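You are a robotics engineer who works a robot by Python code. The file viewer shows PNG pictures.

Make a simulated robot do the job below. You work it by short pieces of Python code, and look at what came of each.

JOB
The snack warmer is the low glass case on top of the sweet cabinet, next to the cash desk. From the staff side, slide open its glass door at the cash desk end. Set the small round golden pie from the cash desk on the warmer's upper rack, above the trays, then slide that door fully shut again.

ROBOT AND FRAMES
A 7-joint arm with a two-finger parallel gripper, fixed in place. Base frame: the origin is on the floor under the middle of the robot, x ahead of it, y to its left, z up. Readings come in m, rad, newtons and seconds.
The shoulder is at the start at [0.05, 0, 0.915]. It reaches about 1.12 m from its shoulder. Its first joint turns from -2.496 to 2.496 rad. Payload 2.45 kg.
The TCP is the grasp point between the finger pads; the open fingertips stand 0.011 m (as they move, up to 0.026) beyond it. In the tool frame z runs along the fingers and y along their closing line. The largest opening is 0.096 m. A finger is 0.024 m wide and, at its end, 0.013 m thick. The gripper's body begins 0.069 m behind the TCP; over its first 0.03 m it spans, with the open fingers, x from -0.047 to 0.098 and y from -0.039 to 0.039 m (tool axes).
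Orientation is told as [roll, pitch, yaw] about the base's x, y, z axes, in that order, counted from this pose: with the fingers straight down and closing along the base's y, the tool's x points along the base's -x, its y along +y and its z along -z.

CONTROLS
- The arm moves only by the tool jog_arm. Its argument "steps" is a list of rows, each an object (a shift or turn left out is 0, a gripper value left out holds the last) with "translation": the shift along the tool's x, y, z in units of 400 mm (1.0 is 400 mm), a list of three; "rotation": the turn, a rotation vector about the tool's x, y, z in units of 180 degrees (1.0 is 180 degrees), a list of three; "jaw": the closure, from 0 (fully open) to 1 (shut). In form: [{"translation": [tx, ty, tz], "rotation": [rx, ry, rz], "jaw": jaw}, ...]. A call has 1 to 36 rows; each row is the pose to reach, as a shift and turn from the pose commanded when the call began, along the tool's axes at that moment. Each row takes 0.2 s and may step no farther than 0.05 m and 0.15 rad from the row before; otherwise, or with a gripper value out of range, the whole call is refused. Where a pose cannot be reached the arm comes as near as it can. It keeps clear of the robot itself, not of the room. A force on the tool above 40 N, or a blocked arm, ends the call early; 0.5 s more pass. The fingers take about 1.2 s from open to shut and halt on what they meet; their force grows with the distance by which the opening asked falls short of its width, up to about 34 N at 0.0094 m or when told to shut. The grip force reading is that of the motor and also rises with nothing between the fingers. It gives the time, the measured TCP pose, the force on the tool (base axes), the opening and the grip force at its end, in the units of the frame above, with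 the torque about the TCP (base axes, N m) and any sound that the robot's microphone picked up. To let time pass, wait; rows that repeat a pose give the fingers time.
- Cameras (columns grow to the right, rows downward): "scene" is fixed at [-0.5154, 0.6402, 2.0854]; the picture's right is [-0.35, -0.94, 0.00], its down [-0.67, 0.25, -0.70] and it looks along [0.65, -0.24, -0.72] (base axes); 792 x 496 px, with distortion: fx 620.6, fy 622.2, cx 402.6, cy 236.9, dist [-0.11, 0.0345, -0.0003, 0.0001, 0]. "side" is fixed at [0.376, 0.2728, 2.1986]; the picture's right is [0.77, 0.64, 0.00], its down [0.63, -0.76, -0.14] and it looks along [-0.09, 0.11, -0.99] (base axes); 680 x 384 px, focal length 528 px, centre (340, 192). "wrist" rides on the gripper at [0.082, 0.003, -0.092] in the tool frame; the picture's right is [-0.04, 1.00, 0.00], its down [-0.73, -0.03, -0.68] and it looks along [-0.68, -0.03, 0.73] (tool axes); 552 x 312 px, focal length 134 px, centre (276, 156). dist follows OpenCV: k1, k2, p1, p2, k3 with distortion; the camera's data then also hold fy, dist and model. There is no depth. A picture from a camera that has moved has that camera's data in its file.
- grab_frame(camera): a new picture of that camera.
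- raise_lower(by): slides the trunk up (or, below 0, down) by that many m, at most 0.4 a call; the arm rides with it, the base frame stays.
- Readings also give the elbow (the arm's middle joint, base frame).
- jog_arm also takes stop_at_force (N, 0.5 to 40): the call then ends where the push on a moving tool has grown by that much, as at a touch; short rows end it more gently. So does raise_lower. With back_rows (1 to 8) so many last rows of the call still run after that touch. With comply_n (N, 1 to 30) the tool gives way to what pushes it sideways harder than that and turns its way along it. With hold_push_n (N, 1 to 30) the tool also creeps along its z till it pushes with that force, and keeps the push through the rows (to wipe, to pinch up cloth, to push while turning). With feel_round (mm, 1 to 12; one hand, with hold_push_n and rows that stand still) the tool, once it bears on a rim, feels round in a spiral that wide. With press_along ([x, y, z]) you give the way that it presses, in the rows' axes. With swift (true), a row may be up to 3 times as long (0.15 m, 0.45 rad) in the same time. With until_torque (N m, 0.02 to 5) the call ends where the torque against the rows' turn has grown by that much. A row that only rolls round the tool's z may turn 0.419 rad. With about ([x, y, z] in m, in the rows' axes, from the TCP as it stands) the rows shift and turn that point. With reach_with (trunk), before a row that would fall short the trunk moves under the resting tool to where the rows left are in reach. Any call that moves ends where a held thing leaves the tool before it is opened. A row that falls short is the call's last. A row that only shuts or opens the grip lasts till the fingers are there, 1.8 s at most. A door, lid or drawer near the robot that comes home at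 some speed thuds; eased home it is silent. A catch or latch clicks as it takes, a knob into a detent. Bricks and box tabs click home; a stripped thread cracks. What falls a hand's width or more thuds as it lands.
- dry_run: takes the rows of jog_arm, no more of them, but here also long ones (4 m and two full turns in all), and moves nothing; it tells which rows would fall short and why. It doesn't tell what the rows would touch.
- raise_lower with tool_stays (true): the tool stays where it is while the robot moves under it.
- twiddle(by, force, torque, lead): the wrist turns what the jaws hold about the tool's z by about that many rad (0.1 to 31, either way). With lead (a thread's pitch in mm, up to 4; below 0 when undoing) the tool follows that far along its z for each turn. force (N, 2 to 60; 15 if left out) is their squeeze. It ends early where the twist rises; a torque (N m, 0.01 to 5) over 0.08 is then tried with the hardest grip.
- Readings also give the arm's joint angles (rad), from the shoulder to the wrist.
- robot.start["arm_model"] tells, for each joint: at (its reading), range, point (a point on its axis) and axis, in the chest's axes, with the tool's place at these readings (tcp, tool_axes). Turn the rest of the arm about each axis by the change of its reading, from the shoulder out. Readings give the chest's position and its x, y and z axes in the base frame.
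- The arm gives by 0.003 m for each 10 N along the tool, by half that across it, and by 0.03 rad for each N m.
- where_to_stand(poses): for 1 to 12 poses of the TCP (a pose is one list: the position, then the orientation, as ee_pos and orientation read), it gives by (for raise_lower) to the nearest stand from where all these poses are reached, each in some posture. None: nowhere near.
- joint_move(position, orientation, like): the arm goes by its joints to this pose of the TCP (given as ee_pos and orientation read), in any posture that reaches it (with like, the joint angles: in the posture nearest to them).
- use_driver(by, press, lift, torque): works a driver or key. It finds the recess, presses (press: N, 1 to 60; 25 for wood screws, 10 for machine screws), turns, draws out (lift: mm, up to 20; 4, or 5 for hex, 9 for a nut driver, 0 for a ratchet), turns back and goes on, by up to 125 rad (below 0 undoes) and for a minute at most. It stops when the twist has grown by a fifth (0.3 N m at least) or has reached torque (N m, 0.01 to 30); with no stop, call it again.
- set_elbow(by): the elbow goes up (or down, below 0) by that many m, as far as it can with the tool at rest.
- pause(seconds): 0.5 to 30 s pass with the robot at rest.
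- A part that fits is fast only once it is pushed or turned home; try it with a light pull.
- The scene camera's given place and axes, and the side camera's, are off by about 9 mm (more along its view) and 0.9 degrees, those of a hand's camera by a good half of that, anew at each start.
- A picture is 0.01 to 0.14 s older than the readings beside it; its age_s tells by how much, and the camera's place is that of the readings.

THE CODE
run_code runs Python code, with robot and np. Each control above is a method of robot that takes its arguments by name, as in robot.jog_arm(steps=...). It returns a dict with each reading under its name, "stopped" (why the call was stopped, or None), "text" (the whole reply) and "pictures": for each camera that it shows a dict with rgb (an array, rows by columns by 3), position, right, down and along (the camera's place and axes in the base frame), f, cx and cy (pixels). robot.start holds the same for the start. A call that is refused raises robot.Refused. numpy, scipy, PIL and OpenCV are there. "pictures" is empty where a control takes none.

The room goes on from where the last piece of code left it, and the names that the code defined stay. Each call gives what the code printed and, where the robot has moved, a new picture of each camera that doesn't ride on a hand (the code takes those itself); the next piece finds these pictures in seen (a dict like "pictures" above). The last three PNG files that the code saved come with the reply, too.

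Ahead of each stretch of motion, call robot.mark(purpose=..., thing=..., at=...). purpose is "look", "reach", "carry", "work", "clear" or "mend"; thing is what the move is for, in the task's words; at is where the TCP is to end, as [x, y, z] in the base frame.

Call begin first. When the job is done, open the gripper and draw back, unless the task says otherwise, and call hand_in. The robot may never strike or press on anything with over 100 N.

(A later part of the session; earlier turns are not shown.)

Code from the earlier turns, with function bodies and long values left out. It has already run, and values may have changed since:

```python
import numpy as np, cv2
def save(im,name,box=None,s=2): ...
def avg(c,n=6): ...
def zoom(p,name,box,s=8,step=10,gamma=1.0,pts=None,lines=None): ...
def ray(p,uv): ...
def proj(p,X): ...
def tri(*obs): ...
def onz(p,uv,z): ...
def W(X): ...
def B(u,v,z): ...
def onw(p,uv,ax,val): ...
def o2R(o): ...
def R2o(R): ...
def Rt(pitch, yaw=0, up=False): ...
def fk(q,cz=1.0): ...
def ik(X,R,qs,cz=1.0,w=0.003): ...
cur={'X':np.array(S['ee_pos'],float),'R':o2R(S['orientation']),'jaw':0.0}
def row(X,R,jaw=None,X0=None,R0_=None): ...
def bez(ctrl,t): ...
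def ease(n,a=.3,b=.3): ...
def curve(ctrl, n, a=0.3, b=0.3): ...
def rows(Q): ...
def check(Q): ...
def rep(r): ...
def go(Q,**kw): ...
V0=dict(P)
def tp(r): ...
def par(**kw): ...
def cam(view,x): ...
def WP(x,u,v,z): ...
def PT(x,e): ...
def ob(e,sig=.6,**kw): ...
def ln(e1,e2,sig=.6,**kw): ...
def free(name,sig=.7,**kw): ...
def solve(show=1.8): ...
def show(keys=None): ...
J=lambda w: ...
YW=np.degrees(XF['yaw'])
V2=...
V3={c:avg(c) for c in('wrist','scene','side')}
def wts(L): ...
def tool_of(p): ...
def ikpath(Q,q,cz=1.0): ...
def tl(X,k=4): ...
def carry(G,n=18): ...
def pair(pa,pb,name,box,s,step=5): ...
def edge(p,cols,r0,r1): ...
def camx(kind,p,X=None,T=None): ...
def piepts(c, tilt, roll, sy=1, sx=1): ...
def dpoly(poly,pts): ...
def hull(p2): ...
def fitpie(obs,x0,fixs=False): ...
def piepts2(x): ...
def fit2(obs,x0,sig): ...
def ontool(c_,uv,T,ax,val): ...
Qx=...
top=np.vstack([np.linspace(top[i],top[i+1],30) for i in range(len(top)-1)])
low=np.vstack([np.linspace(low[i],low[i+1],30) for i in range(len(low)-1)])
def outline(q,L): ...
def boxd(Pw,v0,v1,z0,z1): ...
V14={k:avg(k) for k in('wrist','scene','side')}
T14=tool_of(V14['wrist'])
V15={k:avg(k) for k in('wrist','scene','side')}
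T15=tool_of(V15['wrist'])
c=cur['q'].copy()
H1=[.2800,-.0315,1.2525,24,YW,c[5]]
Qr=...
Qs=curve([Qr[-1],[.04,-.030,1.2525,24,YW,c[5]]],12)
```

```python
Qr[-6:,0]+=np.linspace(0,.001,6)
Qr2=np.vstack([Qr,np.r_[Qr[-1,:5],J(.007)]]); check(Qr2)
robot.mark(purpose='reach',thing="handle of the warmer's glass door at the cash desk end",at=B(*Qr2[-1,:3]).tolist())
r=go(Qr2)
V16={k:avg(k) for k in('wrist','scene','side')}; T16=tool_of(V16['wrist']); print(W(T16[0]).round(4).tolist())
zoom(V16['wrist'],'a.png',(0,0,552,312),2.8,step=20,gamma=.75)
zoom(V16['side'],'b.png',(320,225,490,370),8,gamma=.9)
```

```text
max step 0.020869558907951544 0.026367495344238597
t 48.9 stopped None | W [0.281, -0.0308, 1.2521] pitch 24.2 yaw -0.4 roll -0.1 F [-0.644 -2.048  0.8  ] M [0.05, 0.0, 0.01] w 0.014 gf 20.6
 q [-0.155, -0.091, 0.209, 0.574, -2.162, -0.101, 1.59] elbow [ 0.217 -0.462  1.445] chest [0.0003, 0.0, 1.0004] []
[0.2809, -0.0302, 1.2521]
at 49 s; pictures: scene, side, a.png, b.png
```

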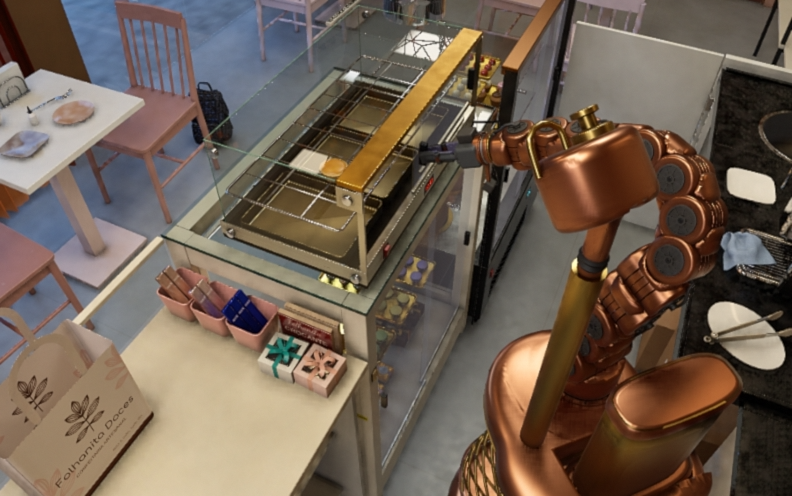

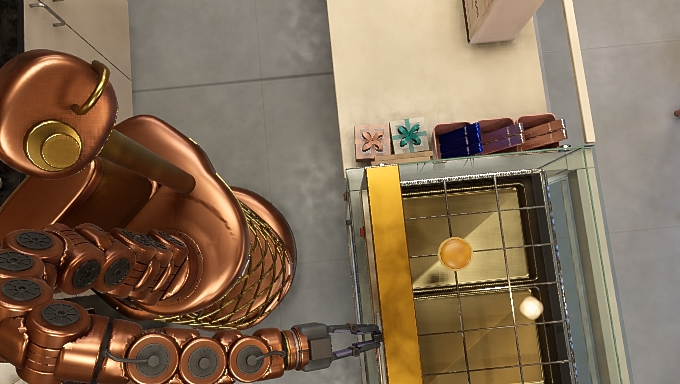

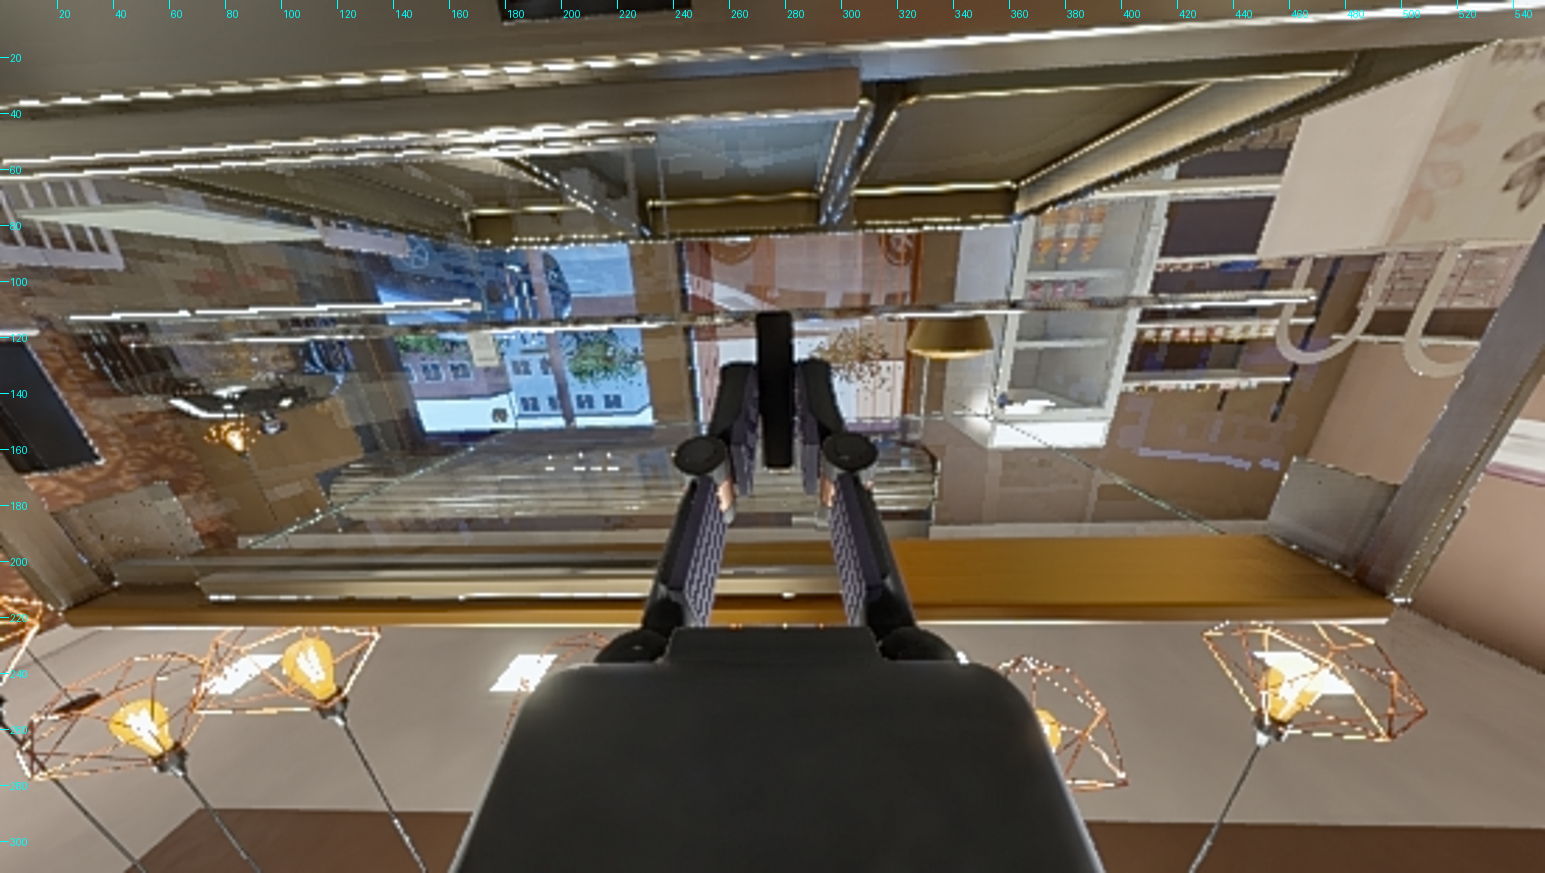

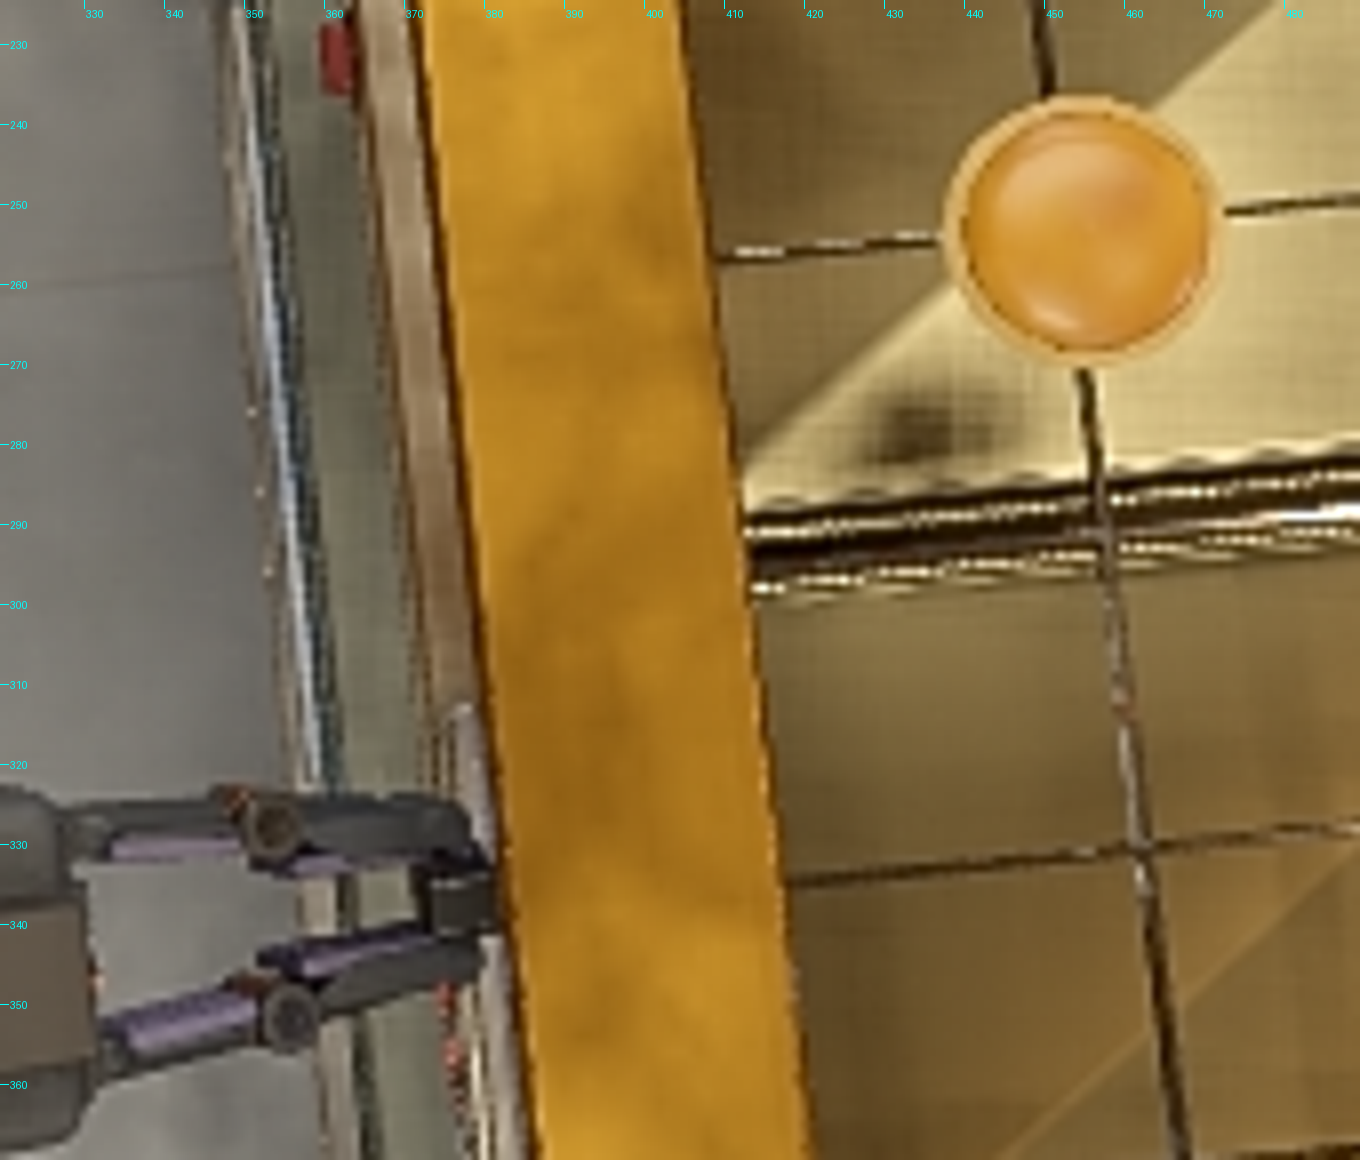

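```python
c=cur['q'].copy()
Qs=curve([c,[.0392,c[1]+.0012,c[2],24,YW,c[5]]],20,.25,.6); Qs[:,5]=c[5]; print(Qs[-5:,0])
d=robot.dry_run(steps=rows(Qs)); print(d['text'])
if 'every row' in d['text']:
    robot.mark(purpose='work',thing="slide the warmer's glass door fully shut",at=B(*Qs[-1,:3]).tolist())
    r=go(Qs); print(r['text'])
    V17={k:avg(k) for k in('wrist','scene','side')}; T17=tool_of(V17['wrist']); print(W(T17[0]).round(4).tolist())
    pair(V2['wrist'],V17['wrist'],'a.png',(240,5,340,65),12)
    pair(V2['side'],V17['side'],'b.png',(340,175,390,215),16)
```

```text
[0.057 0.049 0.044 0.04  0.039]
every row is in reach
t 53.2 stopped None | W [0.0391, -0.0304, 1.2513] pitch 24.1 yaw -0.7 roll -0.2 F [ 5.522  1.961 -0.3  ] M [0.1, -0.12, -0.09] w 0.014 gf 19.7
 q [-1.119, -0.133, -0.333, 0.606, -1.649, -0.068, 2.224] elbow [ 0.001 -0.477  1.425] chest [0.0001, -0.0009, 0.9999] ['heard: thud']
t: 53.2
ee_pos: [0.3121, 0.3715, 1.2513]
orientation: [-0.007, -1.15, 0.784]
force: [5.3, -2.5, -0.3]
moment: [0.1, -0.12, -0.09]
grip_width: 0.014
grasp_force: 19.7
joint angles: [-1.119, -0.133, -0.333, 0.606, -1.649, -0.068, 2.224]
elbow: [-0.0299, 0.0812, 1.4254]
joints allow a turn about the tool's z of: [0.698, -6.283]
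trunk travel left (down, up): [-0.575, 0.065]
chest position: [0.0001, -0.0009, 0.9999]
chest axes: [[1.0, -0.0001, -0.0003], [0.0001, 1.0, 0.0], [0.0003, 0.0, 1.0]]
heard: thud
[0.0385, -0.0304, 1.252]
at 53 s; pictures: scene, side, a.png, b.png
```

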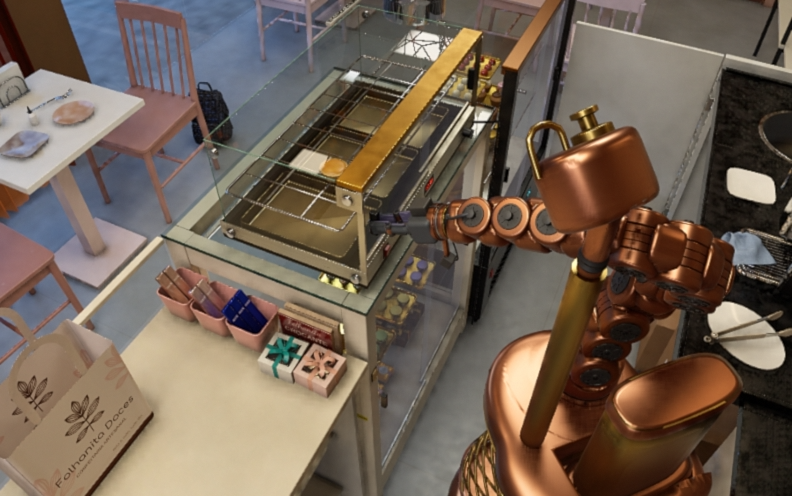

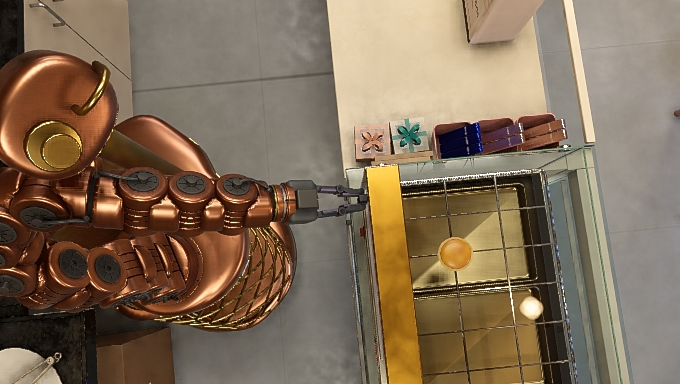

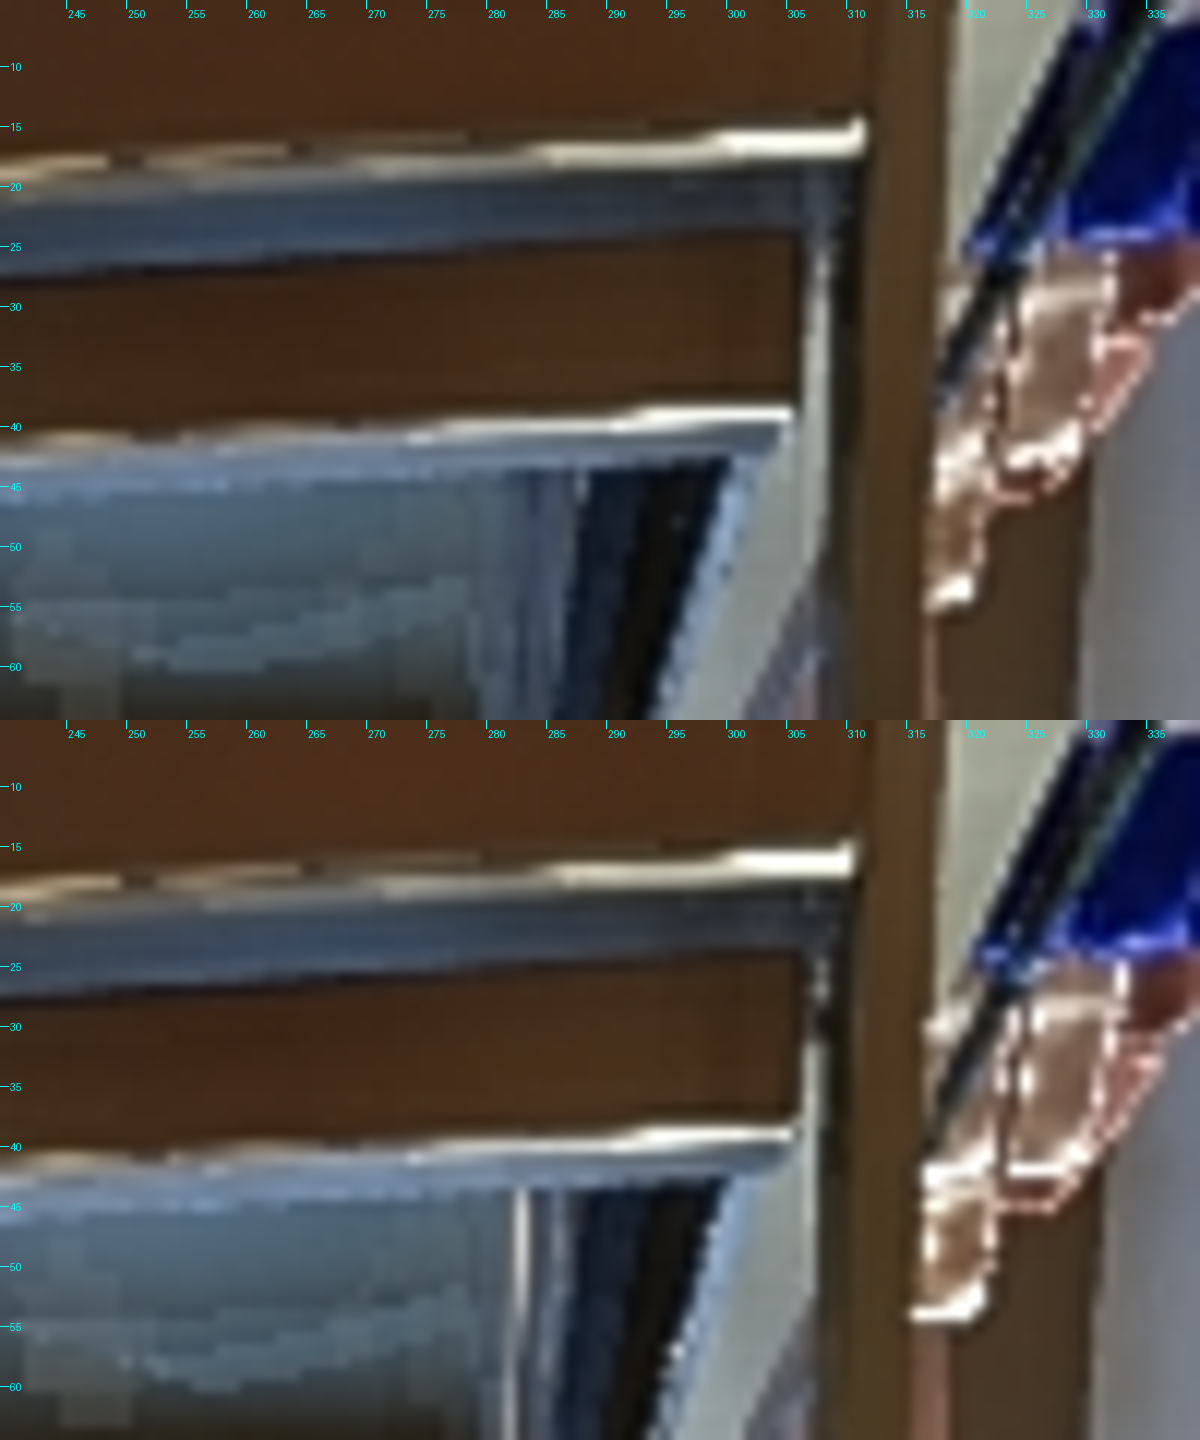

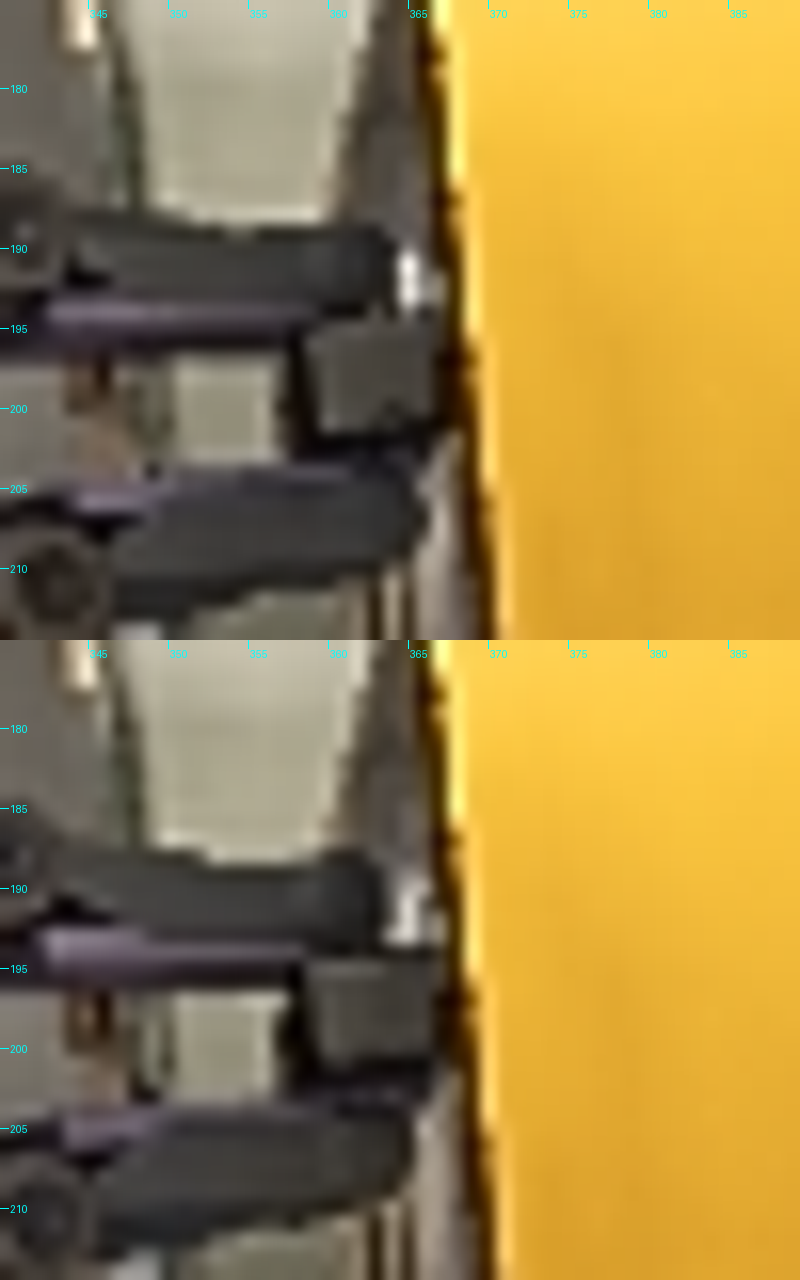

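```python
c=cur['q'].copy(); c[5]=J(.026)
Qe=curve([c,[.041,-.07,1.268,28,YW,c[5]],[.055,-.115,1.295,36,YW,c[5]]],9,.4,.45)
Qe[:,5]=np.where(Qe[:,1]<-.055,0,c[5]); Qe=np.vstack([c,Qe]); check(Qe); print(Qe)
d=robot.dry_run(steps=rows(Qe)); print(d['text'])
if 'every row' in d['text']:
    robot.mark(purpose='clear',thing="let go of the warmer's glass door and draw back",at=B(*Qe[-1,:3]).tolist())
    r=go(Qe)
    V18={k:avg(k) for k in('wrist','scene','side')}
    zoom(V18['wrist'],'a.png',(0,0,552,312),2.8,step=20,gamma=.75)
    pair(V0['side'],V18['side'],'b.png',(335,160,485,280),6,10)
    im=np.hstack([np.clip(np.abs(V18['scene']['rgb']-V0['scene']['rgb'])*3,0,255)[:,130:530],V18['scene']['rgb'][:,130:530]]); save(im,'c.png',None,2)
```

```text
max step 0.015513291968249295 0.034986141862013834
[[ 0.039 -0.03   1.252 24.    -0.267  0.729]
 [ 0.039 -0.034  1.254 24.33  -0.267  0.729]
 [ 0.04  -0.042  1.257 25.3   -0.267  0.729]
 [ 0.041 -0.055  1.263 26.819 -0.267  0.   ]
 [ 0.044 -0.069  1.27  28.662 -0.267  0.   ]
 [ 0.046 -0.082  1.277 30.632 -0.267  0.   ]
 [ 0.049 -0.095  1.284 32.637 -0.267  0.   ]
 [ 0.052 -0.106  1.29  34.387 -0.267  0.   ]
 [ 0.054 -0.113  1.294 35.579 -0.267  0.   ]
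 [ 0.055 -0.115  1.295 36.    -0.267  0.   ]]
every row is in reach
t 56.2 stopped None | W [0.0534, -0.1144, 1.2958] pitch 36.1 yaw -0.4 roll -0.2 F [ 0.353 -0.213 -0.8  ] M [-0.01, -0.06, -0.01] w 0.0956 gf 0.0
 q [-0.709, -0.225, -0.48, 0.532, -1.909, -0.354, 2.532] elbow [-0.052 -0.523  1.407] chest [-0.0007, 0.0008, 0.996] []
at 56 s; pictures: scene, side, a.png, b.png, c.png
```

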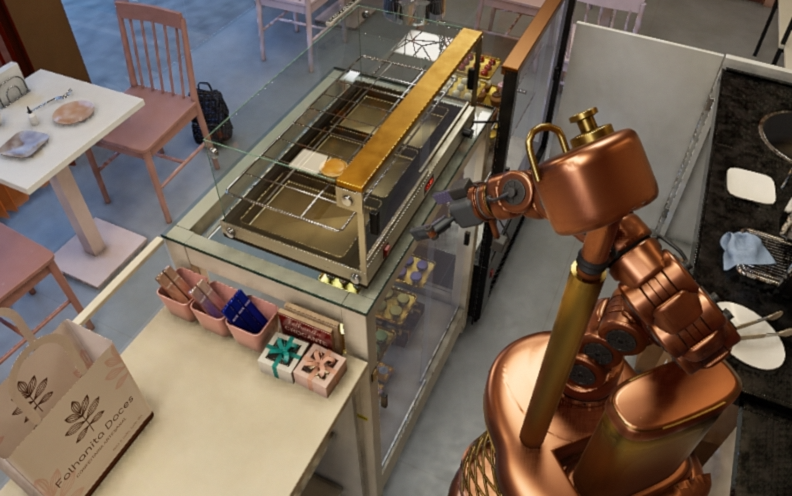

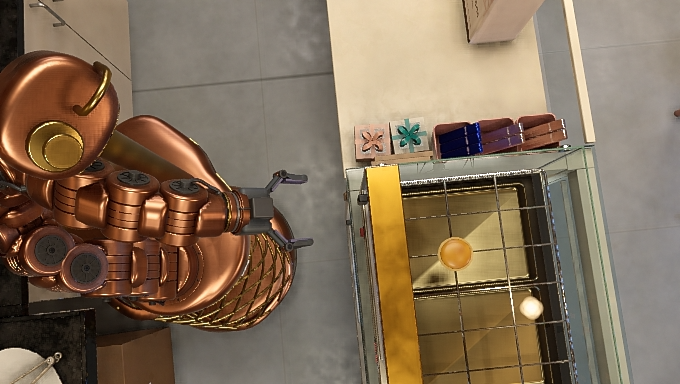

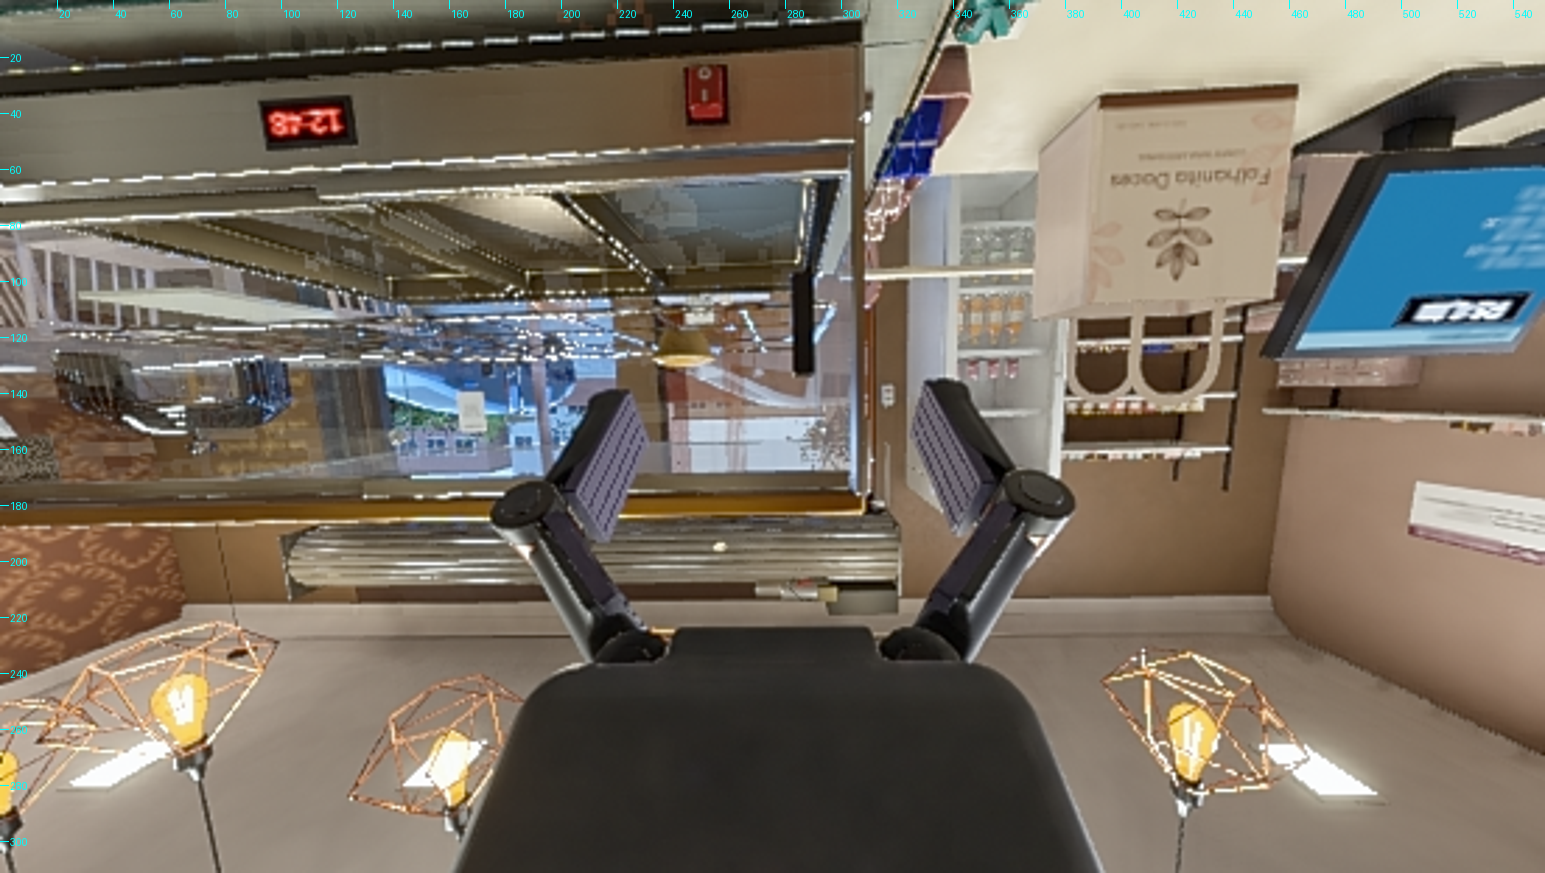

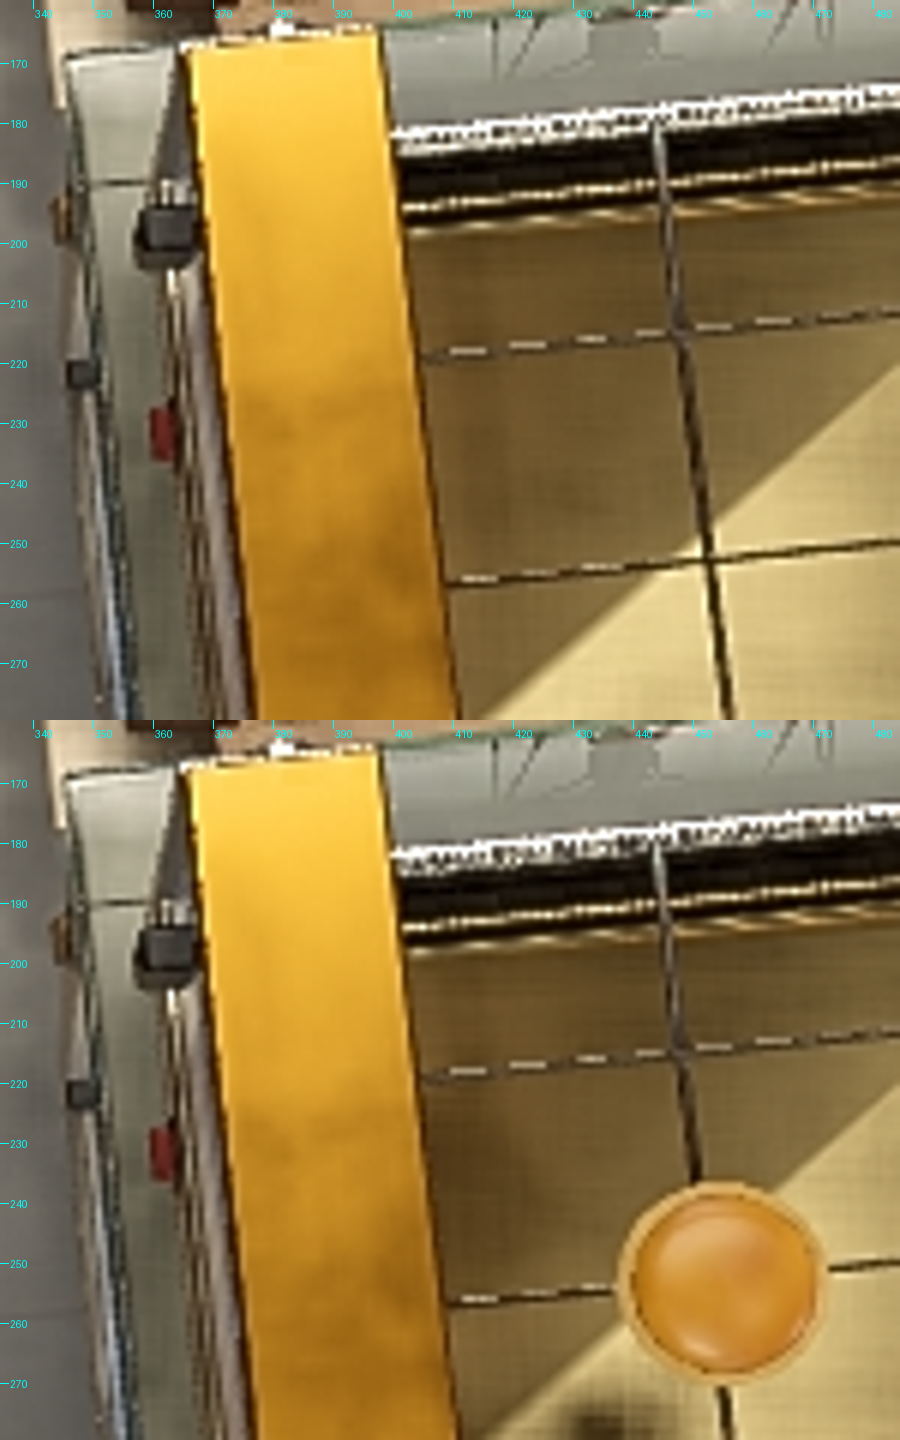

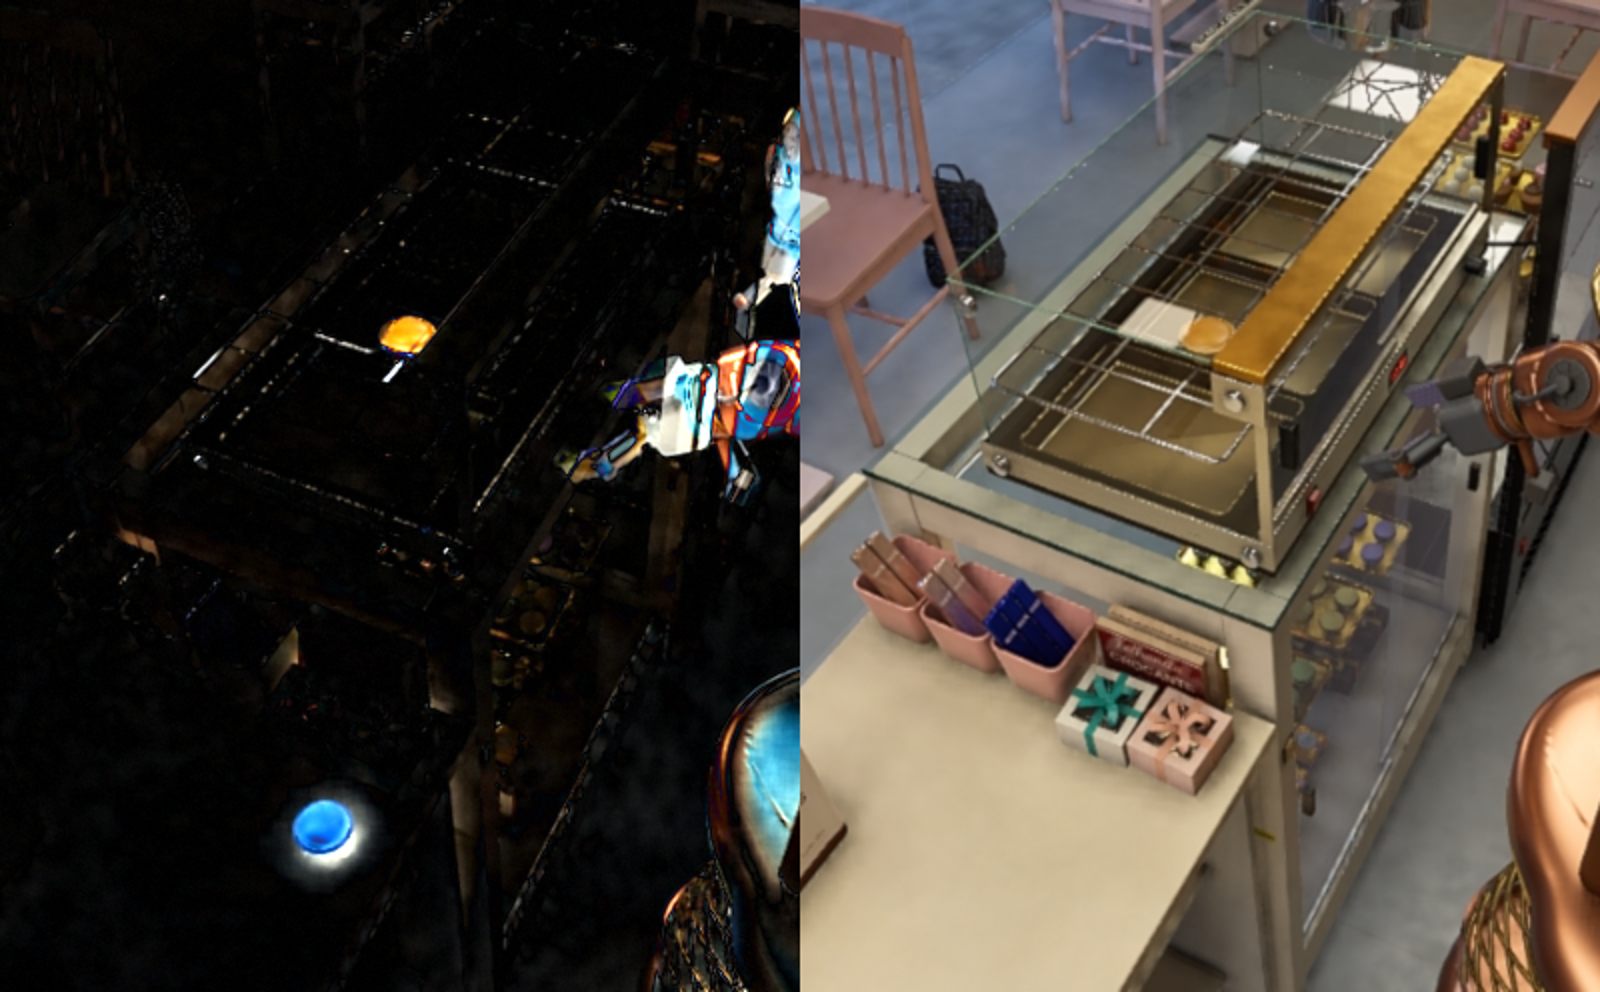

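Request:
hand_in()

```text
Handed in.
```

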